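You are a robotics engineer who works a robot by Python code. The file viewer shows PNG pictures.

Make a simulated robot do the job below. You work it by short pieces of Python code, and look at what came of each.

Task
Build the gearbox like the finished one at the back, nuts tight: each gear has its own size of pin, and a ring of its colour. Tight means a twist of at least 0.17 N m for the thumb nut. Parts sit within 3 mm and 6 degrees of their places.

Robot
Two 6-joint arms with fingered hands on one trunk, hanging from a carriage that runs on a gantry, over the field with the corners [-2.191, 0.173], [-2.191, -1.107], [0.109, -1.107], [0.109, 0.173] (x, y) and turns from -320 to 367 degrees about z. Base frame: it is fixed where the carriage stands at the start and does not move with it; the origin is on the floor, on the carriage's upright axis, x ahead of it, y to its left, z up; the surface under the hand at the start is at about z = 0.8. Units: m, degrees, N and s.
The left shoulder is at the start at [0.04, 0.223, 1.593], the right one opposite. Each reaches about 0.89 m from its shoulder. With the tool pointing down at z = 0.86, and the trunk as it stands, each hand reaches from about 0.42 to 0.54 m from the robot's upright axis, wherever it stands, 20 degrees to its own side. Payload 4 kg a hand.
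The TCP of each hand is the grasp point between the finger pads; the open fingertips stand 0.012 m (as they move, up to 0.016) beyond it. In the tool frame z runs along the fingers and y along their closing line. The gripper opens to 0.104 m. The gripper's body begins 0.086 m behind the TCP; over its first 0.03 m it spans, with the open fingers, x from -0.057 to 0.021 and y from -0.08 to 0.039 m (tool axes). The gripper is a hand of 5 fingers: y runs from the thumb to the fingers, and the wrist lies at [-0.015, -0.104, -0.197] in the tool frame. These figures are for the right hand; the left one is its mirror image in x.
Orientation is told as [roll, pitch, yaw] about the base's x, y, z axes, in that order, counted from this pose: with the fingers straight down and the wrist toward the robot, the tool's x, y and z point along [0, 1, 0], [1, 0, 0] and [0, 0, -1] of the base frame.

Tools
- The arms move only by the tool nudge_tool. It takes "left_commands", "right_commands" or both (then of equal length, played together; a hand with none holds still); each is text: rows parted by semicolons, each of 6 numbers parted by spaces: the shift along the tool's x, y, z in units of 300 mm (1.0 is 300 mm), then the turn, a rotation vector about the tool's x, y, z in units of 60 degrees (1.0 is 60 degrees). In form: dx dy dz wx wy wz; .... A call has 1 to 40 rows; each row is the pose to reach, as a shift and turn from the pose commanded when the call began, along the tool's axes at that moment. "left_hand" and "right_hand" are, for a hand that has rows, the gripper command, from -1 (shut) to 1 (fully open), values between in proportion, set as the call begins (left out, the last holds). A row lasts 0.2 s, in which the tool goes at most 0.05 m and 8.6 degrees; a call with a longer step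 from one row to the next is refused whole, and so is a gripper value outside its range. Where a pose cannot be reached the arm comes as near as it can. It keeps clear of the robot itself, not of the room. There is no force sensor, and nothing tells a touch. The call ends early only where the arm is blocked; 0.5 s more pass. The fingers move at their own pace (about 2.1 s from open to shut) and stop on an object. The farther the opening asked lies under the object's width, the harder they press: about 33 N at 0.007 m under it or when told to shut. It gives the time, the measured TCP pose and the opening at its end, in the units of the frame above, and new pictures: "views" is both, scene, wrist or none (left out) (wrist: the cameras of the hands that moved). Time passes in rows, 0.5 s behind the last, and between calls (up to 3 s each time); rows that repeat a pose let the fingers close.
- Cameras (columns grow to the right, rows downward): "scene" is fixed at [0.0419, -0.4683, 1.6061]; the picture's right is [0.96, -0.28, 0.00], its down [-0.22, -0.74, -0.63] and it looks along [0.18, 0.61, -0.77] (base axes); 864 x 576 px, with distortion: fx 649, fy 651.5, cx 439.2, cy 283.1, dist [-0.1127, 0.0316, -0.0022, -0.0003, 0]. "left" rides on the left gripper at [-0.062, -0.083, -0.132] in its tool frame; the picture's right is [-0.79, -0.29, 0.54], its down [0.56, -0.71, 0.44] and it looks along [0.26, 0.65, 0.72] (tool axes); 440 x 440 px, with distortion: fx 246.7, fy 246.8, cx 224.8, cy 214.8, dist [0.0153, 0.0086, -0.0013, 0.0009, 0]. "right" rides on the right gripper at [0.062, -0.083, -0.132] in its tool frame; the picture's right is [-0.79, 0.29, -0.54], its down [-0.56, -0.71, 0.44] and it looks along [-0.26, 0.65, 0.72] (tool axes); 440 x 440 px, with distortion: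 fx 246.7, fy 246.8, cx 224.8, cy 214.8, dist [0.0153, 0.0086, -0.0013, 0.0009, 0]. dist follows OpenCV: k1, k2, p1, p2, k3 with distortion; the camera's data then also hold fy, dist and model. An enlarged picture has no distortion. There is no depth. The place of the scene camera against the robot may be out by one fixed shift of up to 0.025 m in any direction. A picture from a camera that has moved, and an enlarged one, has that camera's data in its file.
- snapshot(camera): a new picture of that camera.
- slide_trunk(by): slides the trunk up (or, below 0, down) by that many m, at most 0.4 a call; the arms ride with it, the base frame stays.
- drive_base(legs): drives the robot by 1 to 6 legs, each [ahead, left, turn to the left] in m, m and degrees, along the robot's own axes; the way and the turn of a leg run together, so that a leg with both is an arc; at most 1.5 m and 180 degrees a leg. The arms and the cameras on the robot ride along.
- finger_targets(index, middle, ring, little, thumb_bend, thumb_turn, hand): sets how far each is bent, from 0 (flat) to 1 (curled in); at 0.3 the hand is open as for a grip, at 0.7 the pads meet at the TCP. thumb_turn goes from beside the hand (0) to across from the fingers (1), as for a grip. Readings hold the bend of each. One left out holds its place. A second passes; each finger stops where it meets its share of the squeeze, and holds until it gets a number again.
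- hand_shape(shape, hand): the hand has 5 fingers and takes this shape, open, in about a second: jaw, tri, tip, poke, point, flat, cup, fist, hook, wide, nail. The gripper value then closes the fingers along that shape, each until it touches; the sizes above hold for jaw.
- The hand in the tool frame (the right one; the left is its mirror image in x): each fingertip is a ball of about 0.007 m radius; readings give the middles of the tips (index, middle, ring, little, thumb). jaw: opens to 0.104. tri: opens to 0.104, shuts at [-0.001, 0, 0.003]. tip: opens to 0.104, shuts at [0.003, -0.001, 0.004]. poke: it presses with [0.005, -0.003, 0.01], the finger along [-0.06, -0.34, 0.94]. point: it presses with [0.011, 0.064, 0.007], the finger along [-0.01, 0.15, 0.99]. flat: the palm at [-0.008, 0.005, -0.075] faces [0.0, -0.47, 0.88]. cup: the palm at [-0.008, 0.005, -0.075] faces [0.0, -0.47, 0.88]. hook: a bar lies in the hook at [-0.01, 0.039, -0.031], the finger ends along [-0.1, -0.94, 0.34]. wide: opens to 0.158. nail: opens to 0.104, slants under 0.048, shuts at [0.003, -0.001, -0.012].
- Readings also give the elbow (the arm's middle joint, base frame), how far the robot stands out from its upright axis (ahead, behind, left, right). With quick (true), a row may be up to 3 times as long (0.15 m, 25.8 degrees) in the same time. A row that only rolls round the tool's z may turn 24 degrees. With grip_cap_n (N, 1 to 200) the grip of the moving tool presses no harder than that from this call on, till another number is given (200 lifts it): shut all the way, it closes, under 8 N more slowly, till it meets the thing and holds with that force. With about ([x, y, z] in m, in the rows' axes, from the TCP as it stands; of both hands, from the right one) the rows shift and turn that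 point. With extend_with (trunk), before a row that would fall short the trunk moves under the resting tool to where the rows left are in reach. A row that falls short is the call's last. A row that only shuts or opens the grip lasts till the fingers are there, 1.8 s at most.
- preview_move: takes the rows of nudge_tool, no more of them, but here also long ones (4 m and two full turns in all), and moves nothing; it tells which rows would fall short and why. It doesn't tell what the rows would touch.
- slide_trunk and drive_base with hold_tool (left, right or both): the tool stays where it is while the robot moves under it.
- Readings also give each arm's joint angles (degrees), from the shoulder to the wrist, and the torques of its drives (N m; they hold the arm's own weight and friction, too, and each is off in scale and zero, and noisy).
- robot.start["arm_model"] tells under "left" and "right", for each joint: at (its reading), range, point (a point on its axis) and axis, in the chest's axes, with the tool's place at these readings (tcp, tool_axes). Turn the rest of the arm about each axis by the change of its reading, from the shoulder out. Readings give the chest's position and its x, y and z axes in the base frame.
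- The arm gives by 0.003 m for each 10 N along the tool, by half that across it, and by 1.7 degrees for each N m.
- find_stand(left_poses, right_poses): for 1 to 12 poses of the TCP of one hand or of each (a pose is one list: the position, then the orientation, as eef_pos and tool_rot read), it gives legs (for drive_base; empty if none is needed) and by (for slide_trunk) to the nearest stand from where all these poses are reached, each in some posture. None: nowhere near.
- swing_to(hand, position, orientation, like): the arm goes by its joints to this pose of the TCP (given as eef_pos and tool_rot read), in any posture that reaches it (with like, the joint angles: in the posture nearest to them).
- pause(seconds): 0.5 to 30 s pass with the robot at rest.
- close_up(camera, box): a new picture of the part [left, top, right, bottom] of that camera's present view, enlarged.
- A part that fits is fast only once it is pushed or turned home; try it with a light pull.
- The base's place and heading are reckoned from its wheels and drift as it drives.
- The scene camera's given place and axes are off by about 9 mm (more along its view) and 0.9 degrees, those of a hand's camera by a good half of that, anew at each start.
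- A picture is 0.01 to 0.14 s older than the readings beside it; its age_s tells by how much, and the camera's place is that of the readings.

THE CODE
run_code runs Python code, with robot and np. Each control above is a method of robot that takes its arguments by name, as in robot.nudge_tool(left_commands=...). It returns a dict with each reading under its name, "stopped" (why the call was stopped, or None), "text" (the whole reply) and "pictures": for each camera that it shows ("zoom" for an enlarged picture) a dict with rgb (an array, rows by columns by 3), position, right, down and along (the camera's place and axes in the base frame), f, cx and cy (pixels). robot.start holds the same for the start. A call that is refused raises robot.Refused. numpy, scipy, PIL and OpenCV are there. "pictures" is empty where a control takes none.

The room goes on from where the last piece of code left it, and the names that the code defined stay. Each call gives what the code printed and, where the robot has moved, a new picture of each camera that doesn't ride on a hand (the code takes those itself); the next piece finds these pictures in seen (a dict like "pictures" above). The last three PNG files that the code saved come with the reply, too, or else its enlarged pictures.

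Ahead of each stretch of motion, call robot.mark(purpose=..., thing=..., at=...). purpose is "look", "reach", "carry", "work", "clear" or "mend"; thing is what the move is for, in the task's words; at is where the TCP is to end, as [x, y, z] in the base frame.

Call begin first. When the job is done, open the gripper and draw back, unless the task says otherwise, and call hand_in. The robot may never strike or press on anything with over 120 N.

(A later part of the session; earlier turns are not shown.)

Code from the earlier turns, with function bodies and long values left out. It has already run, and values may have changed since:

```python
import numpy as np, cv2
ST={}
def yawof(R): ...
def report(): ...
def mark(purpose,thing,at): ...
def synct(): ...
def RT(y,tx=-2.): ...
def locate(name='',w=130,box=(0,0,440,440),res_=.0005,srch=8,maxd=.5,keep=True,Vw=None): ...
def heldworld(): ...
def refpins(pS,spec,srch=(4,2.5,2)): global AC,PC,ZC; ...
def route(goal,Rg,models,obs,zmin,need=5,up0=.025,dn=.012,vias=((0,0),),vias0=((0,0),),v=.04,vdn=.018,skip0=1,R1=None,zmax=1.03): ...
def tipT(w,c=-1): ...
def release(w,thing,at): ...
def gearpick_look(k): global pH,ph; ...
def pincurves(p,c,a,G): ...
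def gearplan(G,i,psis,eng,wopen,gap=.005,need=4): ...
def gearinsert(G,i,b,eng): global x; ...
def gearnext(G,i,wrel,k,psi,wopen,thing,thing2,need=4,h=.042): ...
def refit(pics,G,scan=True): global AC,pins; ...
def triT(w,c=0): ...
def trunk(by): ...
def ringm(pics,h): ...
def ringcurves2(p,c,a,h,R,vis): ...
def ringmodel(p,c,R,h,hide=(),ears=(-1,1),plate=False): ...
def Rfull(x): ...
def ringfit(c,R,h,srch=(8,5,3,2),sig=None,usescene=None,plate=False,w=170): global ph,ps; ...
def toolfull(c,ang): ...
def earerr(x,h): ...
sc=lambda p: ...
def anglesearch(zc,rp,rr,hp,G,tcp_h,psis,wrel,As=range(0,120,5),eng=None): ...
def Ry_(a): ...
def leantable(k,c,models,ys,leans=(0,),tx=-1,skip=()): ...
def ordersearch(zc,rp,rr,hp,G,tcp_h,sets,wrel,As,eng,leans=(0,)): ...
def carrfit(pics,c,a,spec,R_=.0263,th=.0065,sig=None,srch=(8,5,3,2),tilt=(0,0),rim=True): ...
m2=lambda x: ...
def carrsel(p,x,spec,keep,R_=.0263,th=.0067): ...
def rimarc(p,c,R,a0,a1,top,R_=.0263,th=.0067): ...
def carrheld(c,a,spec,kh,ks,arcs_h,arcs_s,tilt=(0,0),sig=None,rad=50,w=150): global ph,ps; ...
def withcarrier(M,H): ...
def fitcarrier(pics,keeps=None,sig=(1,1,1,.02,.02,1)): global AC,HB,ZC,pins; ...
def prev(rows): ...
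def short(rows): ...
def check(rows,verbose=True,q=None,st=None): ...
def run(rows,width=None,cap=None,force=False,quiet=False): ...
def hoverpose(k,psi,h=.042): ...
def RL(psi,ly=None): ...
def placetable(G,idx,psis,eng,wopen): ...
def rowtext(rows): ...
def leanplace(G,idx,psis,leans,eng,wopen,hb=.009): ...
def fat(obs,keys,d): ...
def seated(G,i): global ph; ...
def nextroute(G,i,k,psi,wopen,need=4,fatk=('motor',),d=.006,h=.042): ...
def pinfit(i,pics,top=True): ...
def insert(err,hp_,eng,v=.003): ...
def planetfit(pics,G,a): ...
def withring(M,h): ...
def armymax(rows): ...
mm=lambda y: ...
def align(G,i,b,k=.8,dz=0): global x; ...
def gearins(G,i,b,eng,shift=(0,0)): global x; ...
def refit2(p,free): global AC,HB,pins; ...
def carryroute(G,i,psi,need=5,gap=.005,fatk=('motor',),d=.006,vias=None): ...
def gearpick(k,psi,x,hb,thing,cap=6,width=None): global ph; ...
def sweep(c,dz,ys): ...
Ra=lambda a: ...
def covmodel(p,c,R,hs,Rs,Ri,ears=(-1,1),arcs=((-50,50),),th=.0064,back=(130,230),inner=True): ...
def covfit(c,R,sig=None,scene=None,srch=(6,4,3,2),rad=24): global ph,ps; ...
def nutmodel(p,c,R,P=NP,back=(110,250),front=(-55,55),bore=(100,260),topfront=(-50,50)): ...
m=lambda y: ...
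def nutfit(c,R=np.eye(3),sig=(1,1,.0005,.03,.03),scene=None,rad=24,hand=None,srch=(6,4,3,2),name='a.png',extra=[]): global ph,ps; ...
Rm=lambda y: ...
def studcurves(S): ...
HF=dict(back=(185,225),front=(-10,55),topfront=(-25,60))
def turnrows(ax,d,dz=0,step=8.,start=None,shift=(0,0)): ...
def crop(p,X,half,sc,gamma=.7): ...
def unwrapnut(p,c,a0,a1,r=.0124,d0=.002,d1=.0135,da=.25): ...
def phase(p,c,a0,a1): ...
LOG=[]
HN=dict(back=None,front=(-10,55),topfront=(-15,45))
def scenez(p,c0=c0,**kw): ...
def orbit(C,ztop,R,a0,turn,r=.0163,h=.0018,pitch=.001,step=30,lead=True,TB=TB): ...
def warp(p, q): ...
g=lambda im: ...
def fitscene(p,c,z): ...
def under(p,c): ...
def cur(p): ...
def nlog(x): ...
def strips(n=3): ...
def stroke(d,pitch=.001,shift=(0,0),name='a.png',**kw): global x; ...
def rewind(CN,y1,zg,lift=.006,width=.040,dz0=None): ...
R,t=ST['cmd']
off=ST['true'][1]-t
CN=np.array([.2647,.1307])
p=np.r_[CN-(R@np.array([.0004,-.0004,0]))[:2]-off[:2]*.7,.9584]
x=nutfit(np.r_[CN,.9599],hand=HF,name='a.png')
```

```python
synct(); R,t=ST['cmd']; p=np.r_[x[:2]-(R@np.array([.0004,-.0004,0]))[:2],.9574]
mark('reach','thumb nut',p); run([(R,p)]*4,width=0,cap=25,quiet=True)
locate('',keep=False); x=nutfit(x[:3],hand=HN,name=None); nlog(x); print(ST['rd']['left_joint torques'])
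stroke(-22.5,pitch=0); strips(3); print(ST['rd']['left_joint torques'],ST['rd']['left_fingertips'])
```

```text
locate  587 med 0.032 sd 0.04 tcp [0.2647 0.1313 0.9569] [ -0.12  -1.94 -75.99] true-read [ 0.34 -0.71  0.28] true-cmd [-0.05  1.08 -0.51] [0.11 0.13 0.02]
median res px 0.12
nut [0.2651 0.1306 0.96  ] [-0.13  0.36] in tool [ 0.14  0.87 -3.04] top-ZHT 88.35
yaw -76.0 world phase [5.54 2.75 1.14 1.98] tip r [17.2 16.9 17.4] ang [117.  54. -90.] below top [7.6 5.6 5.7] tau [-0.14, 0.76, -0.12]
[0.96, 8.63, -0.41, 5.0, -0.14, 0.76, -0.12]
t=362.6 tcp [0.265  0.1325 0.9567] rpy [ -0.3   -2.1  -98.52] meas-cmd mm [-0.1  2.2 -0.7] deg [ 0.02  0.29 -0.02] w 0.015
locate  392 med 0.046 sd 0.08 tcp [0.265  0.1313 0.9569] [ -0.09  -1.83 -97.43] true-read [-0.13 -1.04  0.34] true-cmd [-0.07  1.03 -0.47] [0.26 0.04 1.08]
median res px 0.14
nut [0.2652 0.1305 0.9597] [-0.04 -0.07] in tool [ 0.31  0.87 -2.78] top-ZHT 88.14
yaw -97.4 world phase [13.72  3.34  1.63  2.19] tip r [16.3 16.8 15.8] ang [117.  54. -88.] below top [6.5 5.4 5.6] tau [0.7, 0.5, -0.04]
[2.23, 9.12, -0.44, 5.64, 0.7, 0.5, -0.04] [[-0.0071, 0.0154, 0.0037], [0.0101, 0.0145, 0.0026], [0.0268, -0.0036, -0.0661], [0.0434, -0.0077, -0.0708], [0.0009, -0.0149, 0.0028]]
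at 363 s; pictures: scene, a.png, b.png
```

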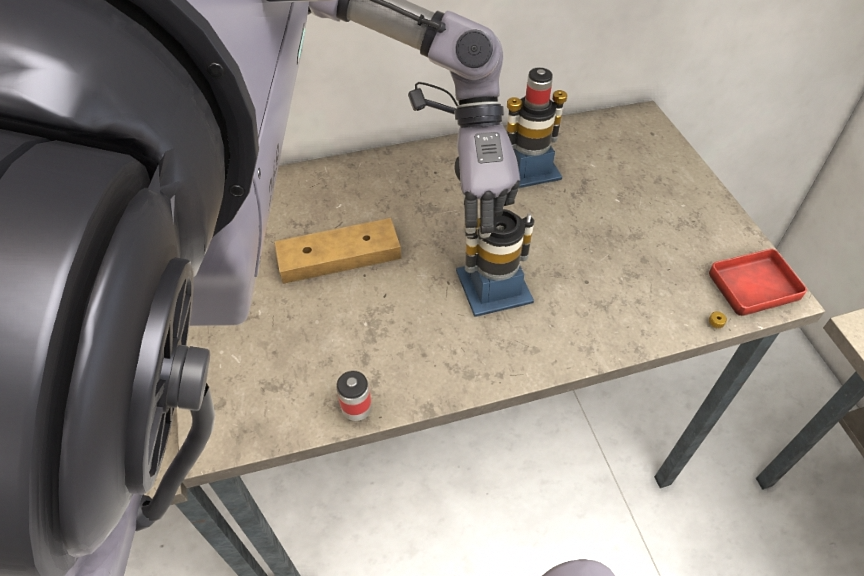

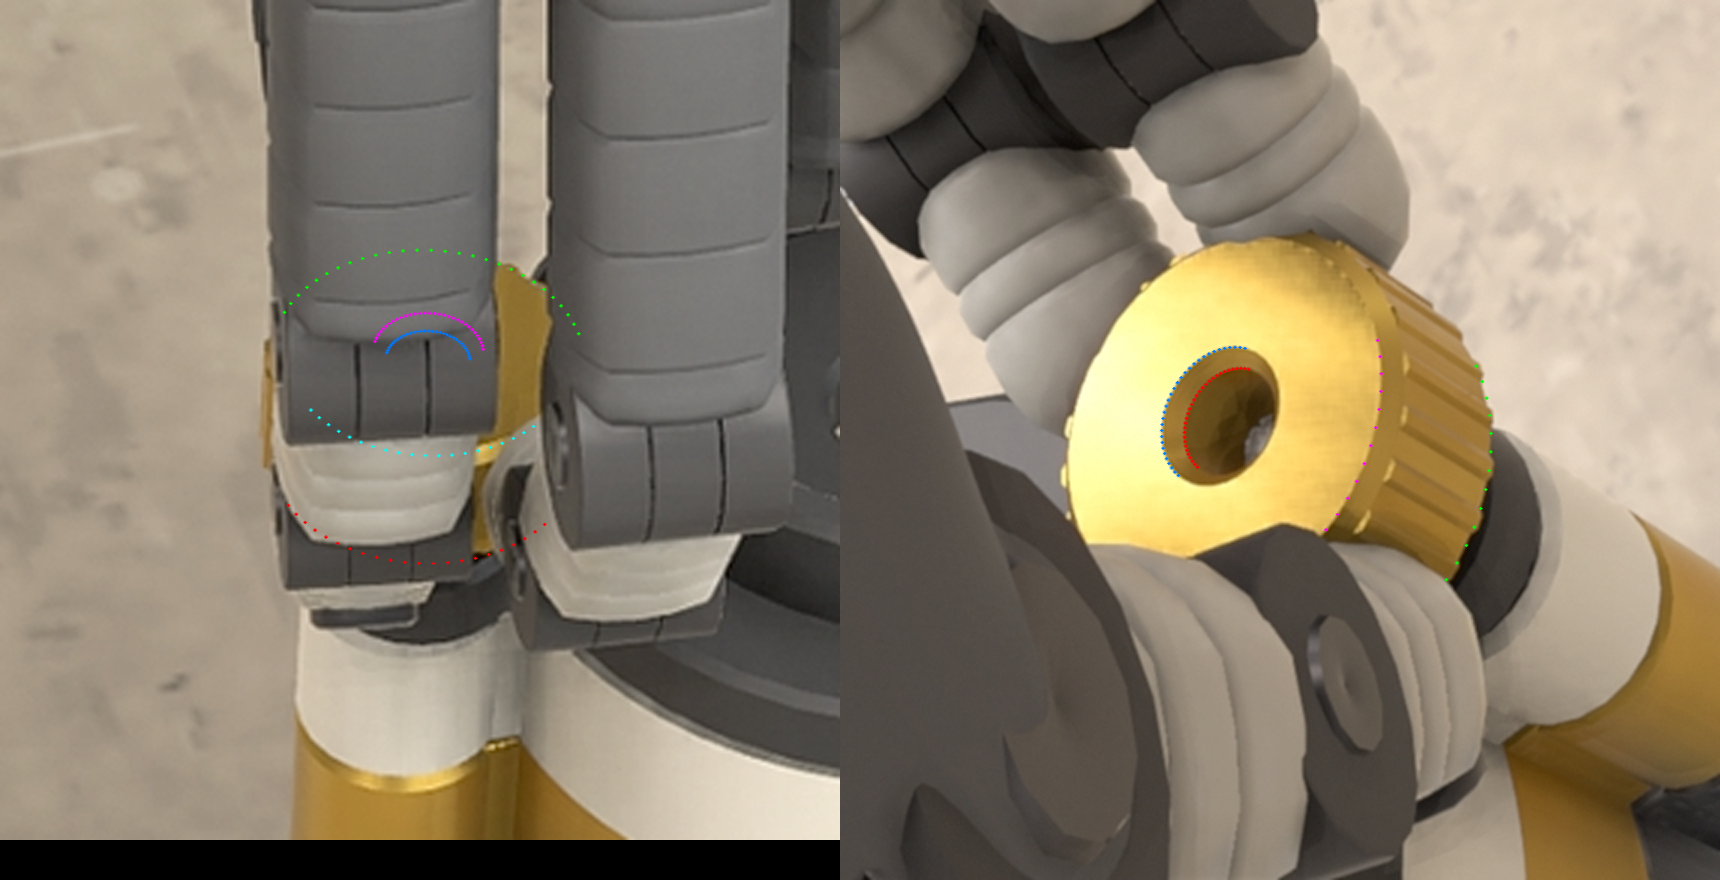

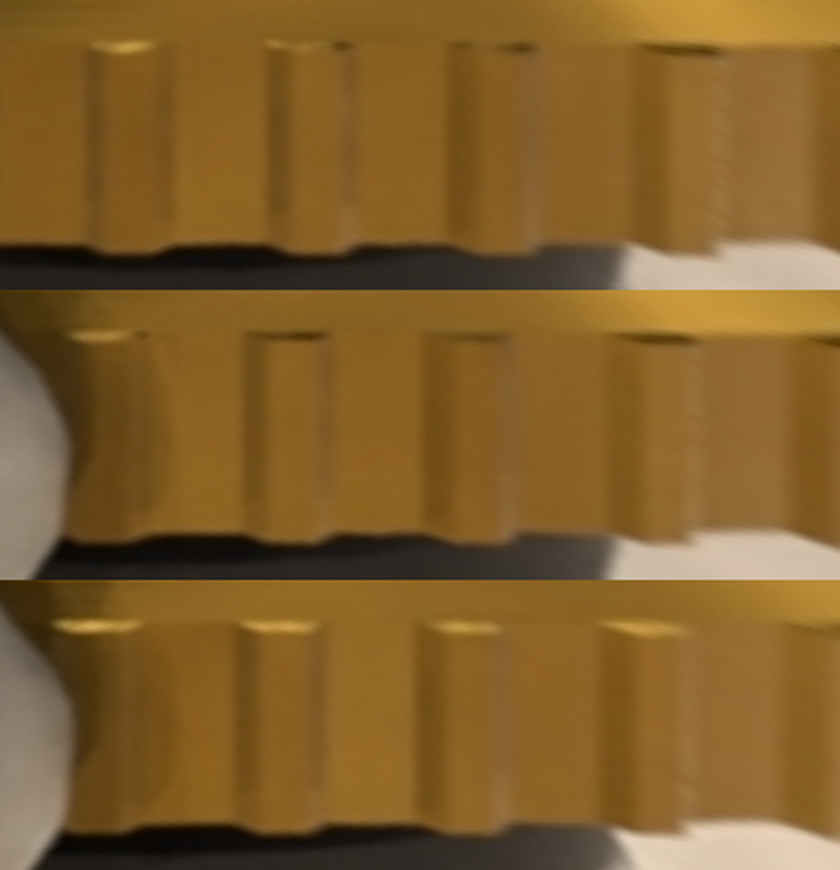

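```python
stroke(-37.5,pitch=0); strips(3); print(ST['rd']['left_joint torques'],ST['rd']['left_fingertips'])
```

```text
t=364.1 tcp [0.266  0.1317 0.9563] rpy [   0.2    -1.9  -136.12] meas-cmd mm [ 0.4  1.5 -1.1] deg [-0.03 -0.28 -0.1 ] w 0.0134
locate  284 med 0.041 sd 0.14 tcp [0.2653 0.1309 0.9567] [   0.16   -1.93 -135.86] true-read [ 0.17 -1.82  1.34] true-cmd [-0.35  0.65 -0.71] [-0.02 -0.22  0.16]
median res px 0.25
nut [0.2651 0.1331 0.9607] [ 2.24 -1.75] in tool [-1.7  -1.32 -4.11] top-ZHT 89.15
yaw -135.9 world phase [2.87 2.94 0.81 1.93] tip r [16.6 18.3 10.9] ang [109.  49. -82.] below top [7.2 7.8 5.6] tau [0.73, -0.3, -0.14]
[4.5, 8.06, -0.36, 5.66, 0.73, -0.3, -0.14] [[-0.0071, 0.0144, 0.0031], [0.0103, 0.0125, 0.0037], [0.0268, -0.0036, -0.0661], [0.0431, -0.007, -0.0697], [-0.0002, -0.0121, 0.0015]]
at 364 s; pictures: scene, a.png, b.png
```

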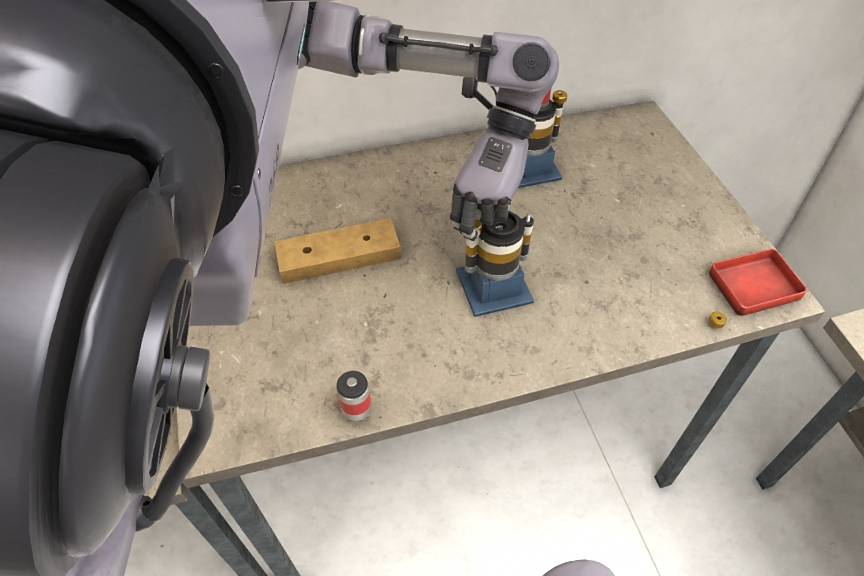

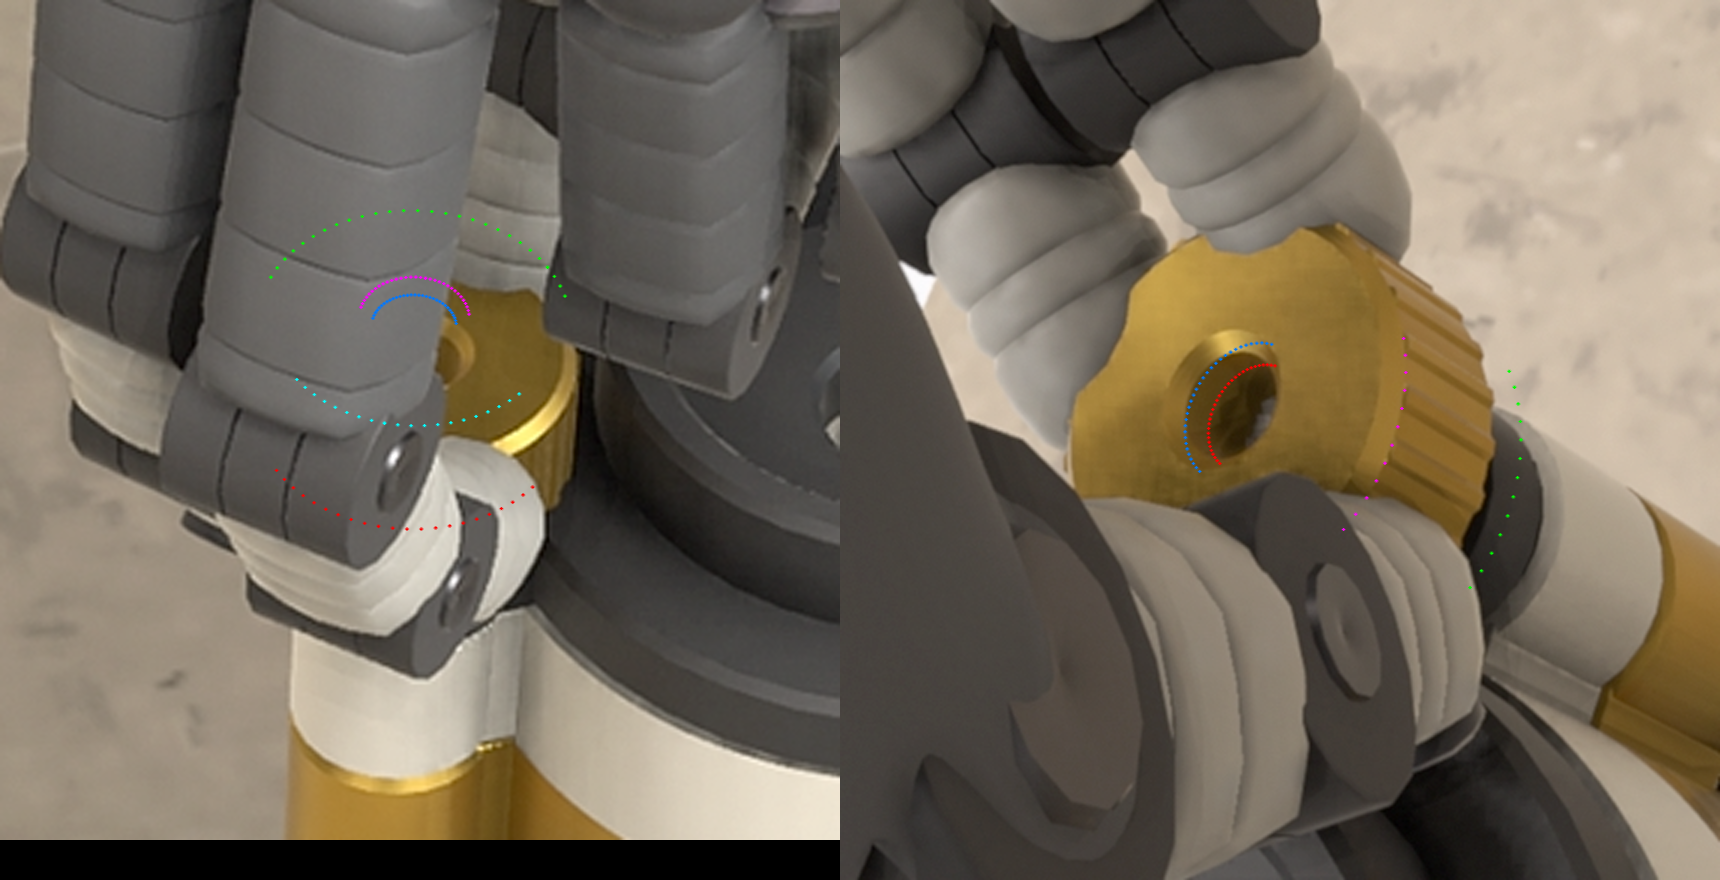

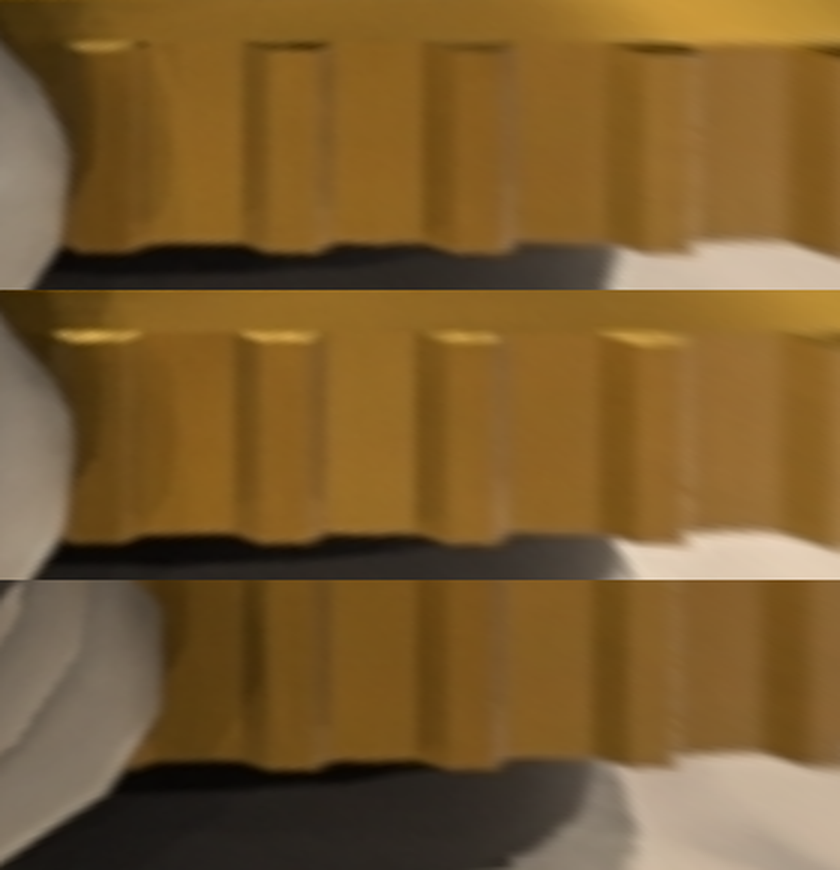

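```python
LOG.pop()
x=nutfit(np.array([.2650,.1306,.9597]),hand=dict(back=None,front=(5,55),topfront=None,bore=(130,260)),rad=5,sig=(.001,.001,.0003,.003,.003),name='a.png'); nlog(x); strips(3)
print(robot.pause.__doc__ if hasattr(robot.pause,'__doc__') else '')
```

```text
median res px 0.11
nut [0.2646 0.1302 0.9597] [ 0. -0.] in tool [ 0.06  1.06 -2.97] top-ZHT 88.09
yaw -135.9 world phase [5.07 3.05 1.62 2.12] tip r [15.1 15.4 13.2] ang [118.  48. -91.] below top [6.1 6.7 4.5] tau [0.73, -0.3, -0.14]
None
at 364 s; pictures: a.png, b.png
```

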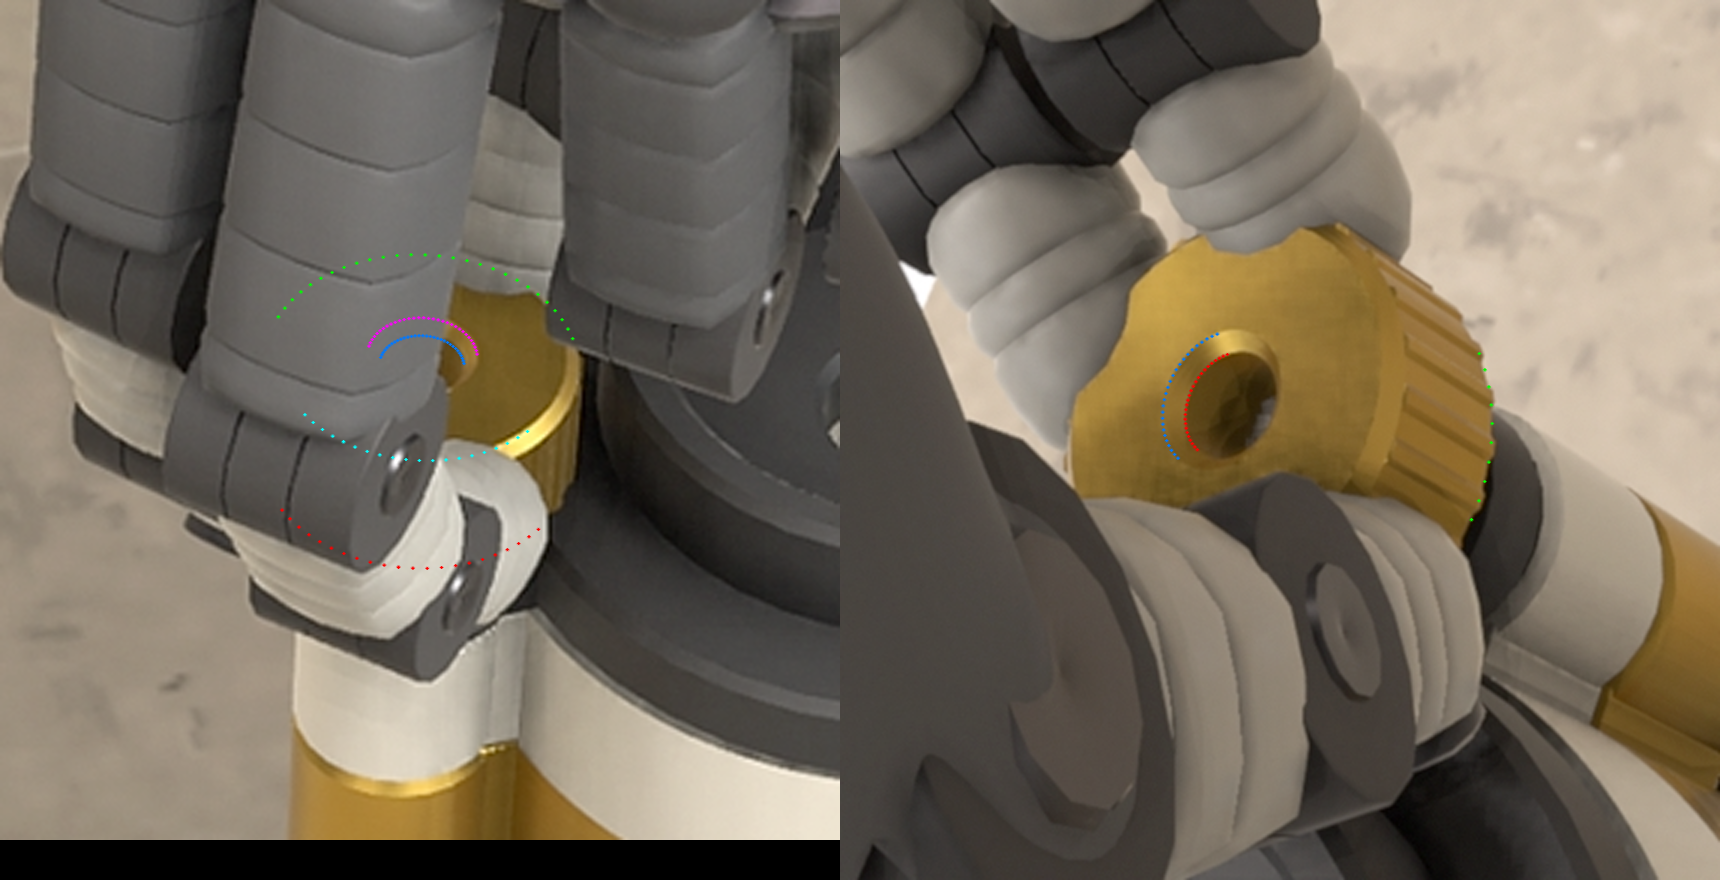

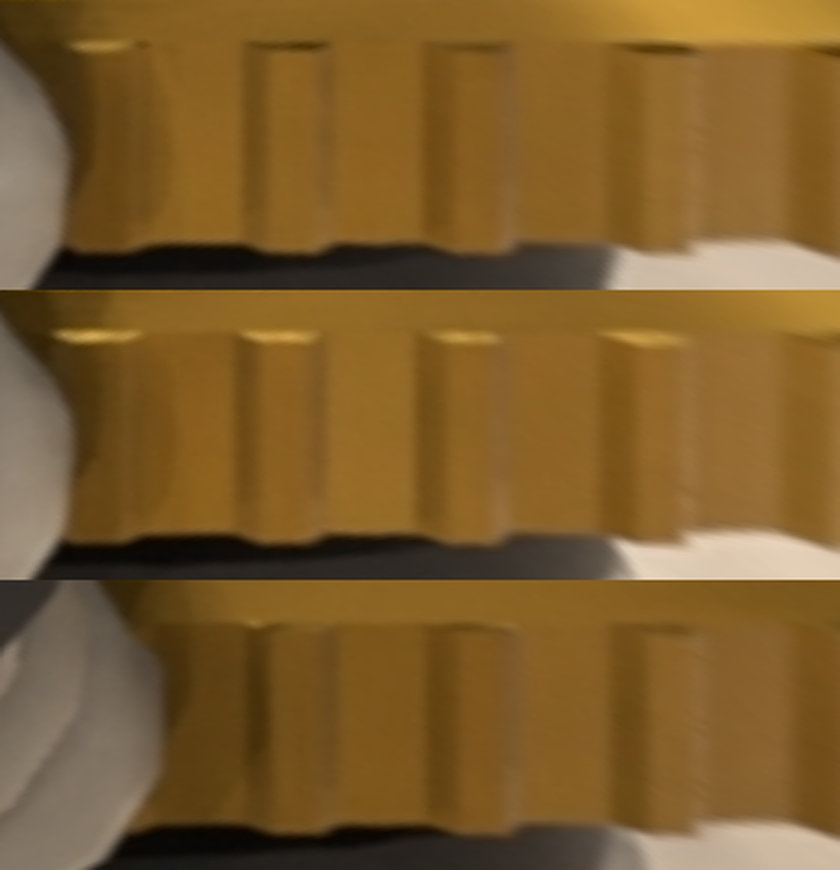

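```python
def shortback(CN,y1,zg,width=.030):
    R,t=ST['cmd']; y0=yawof(R); Rg=RT(y1); pg=np.r_[CN-(Rg@np.array([.0003,.0003,0]))[:2],zg]
    n=int(np.ceil((y1-y0)/8.3))+1; w=np.ones(n); w[[0,-1]]=.5; s=np.cumsum(w)/w.sum()
    rows=[(R,t+[0,0,.0005]),(R,t+[0,0,.0015])]+[(RT(y0+(y1-y0)*u),t+(pg-t)*u+[0,0,.0015*(1-u)]) for u in s]
    mark('reach','thumb nut',pg); run(rows,width=width,cap=200,quiet=True); locate('',keep=False)
def nfit(name='a.png'):
    global x
    x=nutfit(x[:3],hand=dict(back=None,front=(5,55),topfront=None,bore=(130,260)),rad=6,sig=(.001,.001,.0003,.003,.003),name=name); nlog(x)
def gripturn(d,cap=25,name='a.png',wait=3):
    R,t=ST['cmd']; tt=ST['true'][1]; p=t+np.r_[x[:2]-(R@np.array([.0003,.0003,0]))[:2]-tt[:2],0]*.7
    rows=[(R,p)]*wait+turnrows(p+R@np.array([.0003,.0003,0]),d,start=(R,p))
    mark('work','thumb nut',rows[-1][1]); run(rows,width=0,cap=cap,quiet=True); locate('',keep=False); nfit(name)
CN=np.array([.2649,.1306])
shortback(CN,-75,.9570); nfit(None); print(ST['rd']['left_joint torques'])
gripturn(-37.5); strips(3); print(ST['rd']['left_joint torques'])
```

```text
locate  600 med 0.029 sd 0.04 tcp [0.2651 0.1308 0.9568] [  0.1   -2.03 -75.1 ] true-read [ 0.21 -0.17 -0.54] true-cmd [ 0.56 -0.04 -0.24] [-0.   -0.1  -0.09]
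median res px 0.07
nut [0.2648 0.1303 0.9597] [ 0. -0.] in tool [-0.4   0.45 -2.9 ] top-ZHT 88.07
yaw -75.1 world phase [5.16 2.32 1.26 1.94] tip r [22.5 23.6 22.8] ang [109.  64. -89.] below top [6.8 5.8 5.7] tau [-0.39, 0.42, -0.11]
[-0.41, 8.41, -0.38, 4.13, -0.39, 0.42, -0.11]
locate  649 med 0.036 sd 0.05 tcp [0.2638 0.1309 0.9565] [   0.25   -1.99 -112.21] true-read [-0.36 -0.5  -0.22] true-cmd [-0.44  0.04 -0.5 ] [-0.08 -0.23  0.3 ]
median res px 0.16
nut [0.265  0.1303 0.9596] [-0.   -0.01] in tool [ 1.28  0.22 -3.12] top-ZHT 88.03
yaw -112.2 world phase [12.32  3.1   1.88  2.31] tip r [16.7 17.6 16.6] ang [119.  60. -98.] below top [6.  6.2 5.4] tau [0.5, 0.47, -0.2]
[3.47, 9.11, -0.33, 5.04, 0.5, 0.47, -0.2]
at 371 s; pictures: scene, a.png, b.png
```

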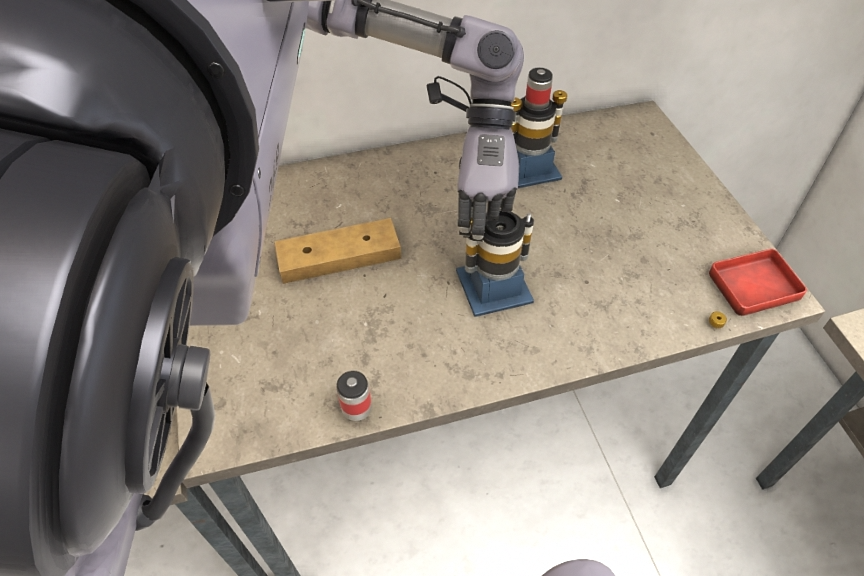

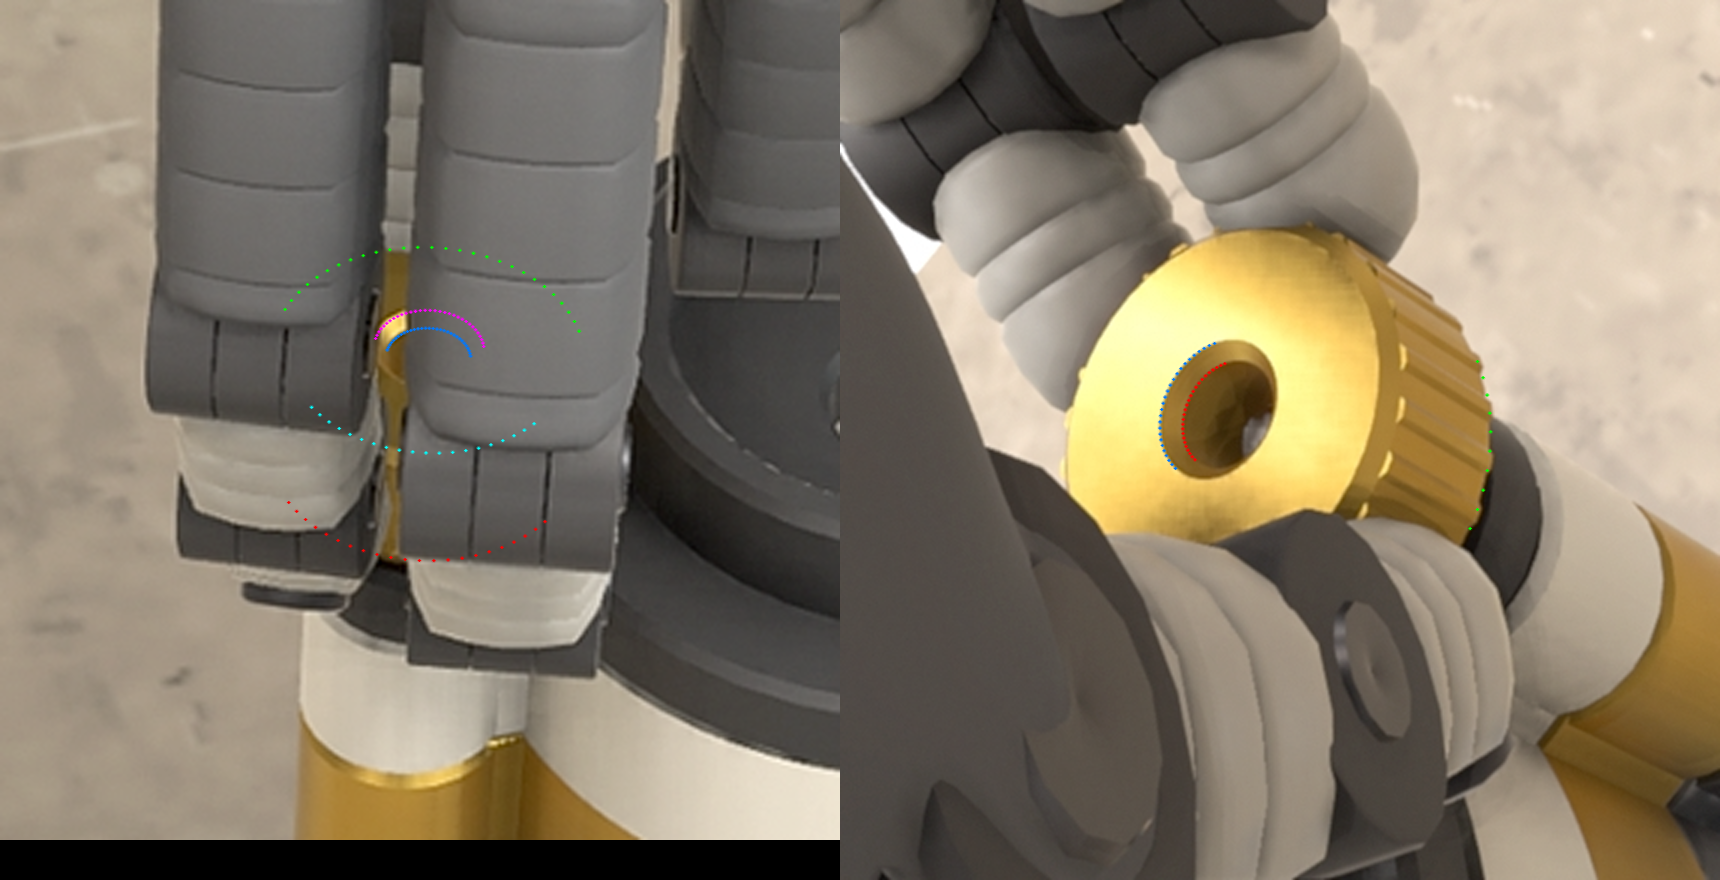

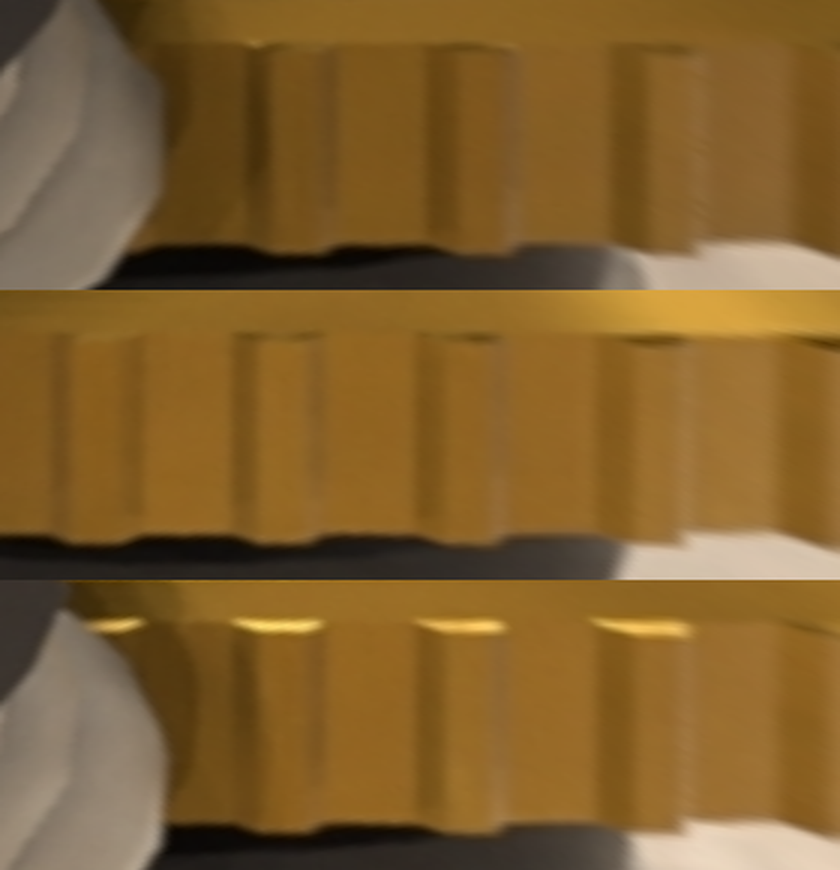

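```python
def turn(d,name='a.png',**kw):
    R,t=ST['cmd']; rows=turnrows(t+R@np.array([.0003,.0003,0]),d)
    mark('work','thumb nut',rows[-1][1]); run(rows,quiet=True,**kw); locate('',keep=False); nfit(name); print(ST['rd']['left_joint torques'],ST['rd']['left_fingertips'])
turn(-24); strips(3)
```

```text
locate  606 med 0.038 sd 0.05 tcp [0.264  0.1313 0.9566] [   0.21   -2.   -135.63] true-read [-0.29 -0.11 -1.31] true-cmd [-0.47  0.47 -0.43] [-0.15 -0.14  0.87]
median res px 0.14
nut [0.2649 0.1304 0.9596] [0. 0.] in tool [ 1.29  0.08 -3.06] top-ZHT 88.04
yaw -135.6 world phase [5.65 3.41 2.83 1.9 ] tip r [16.8 17.8 16.5] ang [119.  60. -98.] below top [6.  6.2 5.4] tau [0.57, -0.08, -0.22]
[4.29, 7.84, -0.42, 5.18, 0.57, -0.08, -0.22] [[-0.0069, 0.0148, 0.0029], [0.0101, 0.0155, 0.0031], [0.0258, -0.0044, -0.0656], [0.0429, -0.0066, -0.0714], [-0.0011, -0.0162, 0.0023]]
at 372 s; pictures: scene, a.png, b.png
```

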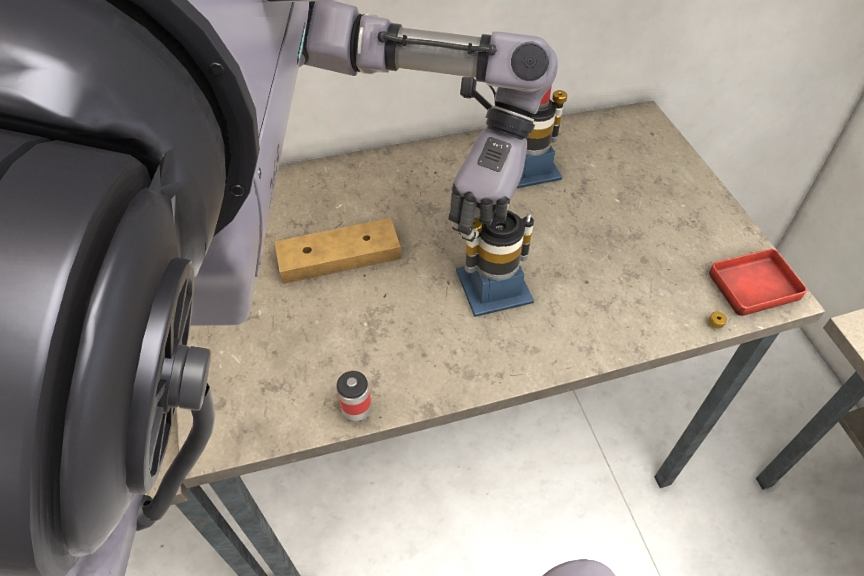

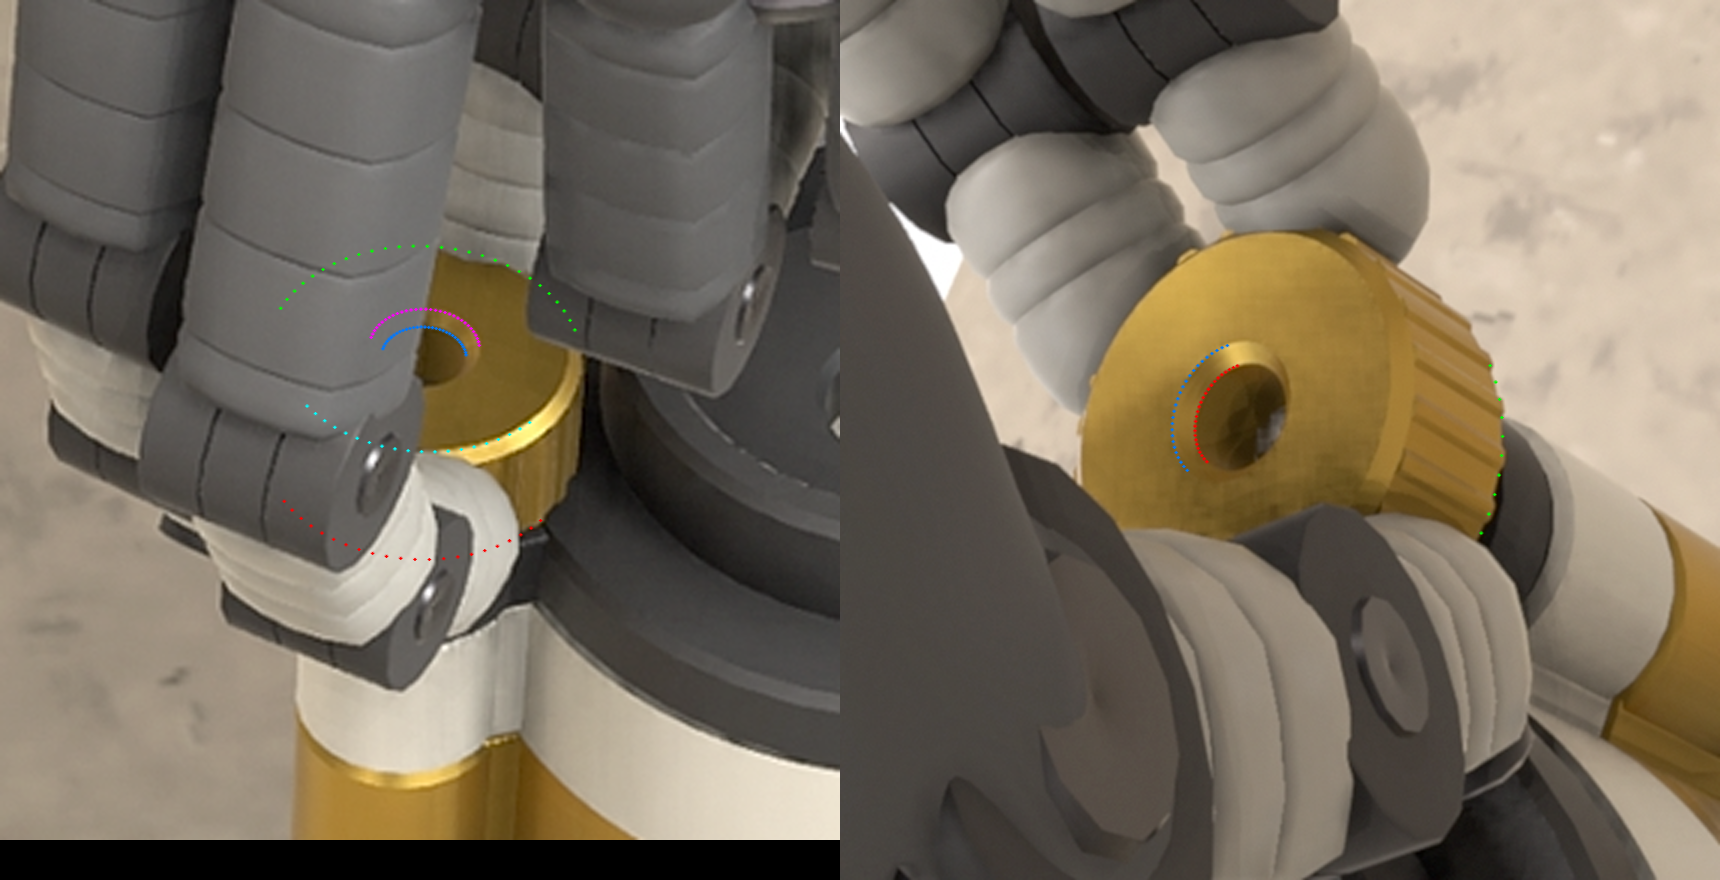

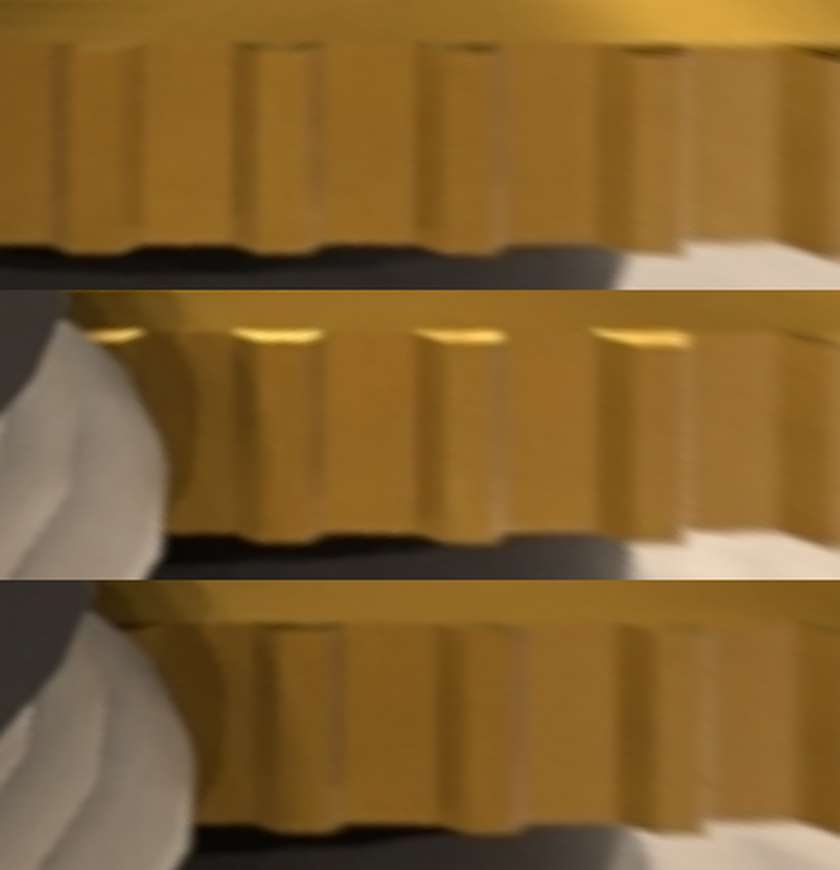

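```python
shortback(CN,-75,.9570); nfit(None); print(ST['rd']['left_joint torques'],ST['rd']['left_fingertips'])
gripturn(-22.5,wait=4); strips(3); print(ST['rd']['left_joint torques'],ST['rd']['left_fingertips'])
```

```text
locate  591 med 0.034 sd 0.05 tcp [0.2644 0.1305 0.9576] [ -0.    -2.02 -75.17] true-read [ 0.54 -0.34 -0.4 ] true-cmd [-0.12 -0.26  0.57] [-0.02 -0.   -0.17]
median res px 0.07
nut [0.265  0.1304 0.9596] [ 0. -0.] in tool [ 0.54  0.39 -2.05] top-ZHT 88.03
yaw -75.2 world phase [6.04 2.43 2.22 1.95] tip r [23.1 23.1 23.3] ang [109.  65. -92.] below top [5.6 6.5 4.8] tau [-0.28, 0.41, -0.11]
[-0.32, 9.29, -0.39, 4.22, -0.28, 0.41, -0.11] [[-0.0071, 0.0222, 0.0036], [0.0102, 0.0214, 0.0045], [0.0257, -0.0059, -0.0548], [0.0416, -0.01, -0.0621], [-0.0002, -0.0229, 0.0028]]
locate  181 med 0.046 sd 0.22 tcp [0.2659 0.1306 0.9571] [  0.04  -1.92 -96.37] true-read [ 1.28 -1.25  1.06] true-cmd [ 1.05 -0.39  0.06] [ 0.08 -0.05  1.13]
median res px 0.18
nut [0.2646 0.1306 0.9596] [ 0. -0.] in tool [-1.23  0.16 -2.49] top-ZHT 87.95
yaw -96.4 world phase [11.92  4.59  7.34  2.22] tip r [16.2 16.8 16.1] ang [113.  49. -96.] below top [5.3 5.4 5.4] tau [0.62, -0.36, 0.0]
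[0.33, 8.89, -0.42, 4.35, 0.62, -0.36, 0.0] [[-0.0076, 0.0151, 0.0028], [0.0099, 0.0128, 0.0029], [0.0264, -0.0056, -0.0654], [0.043, -0.0073, -0.0708], [-0.0028, -0.0159, 0.0029]]
at 378 s; pictures: scene, a.png, b.png
```

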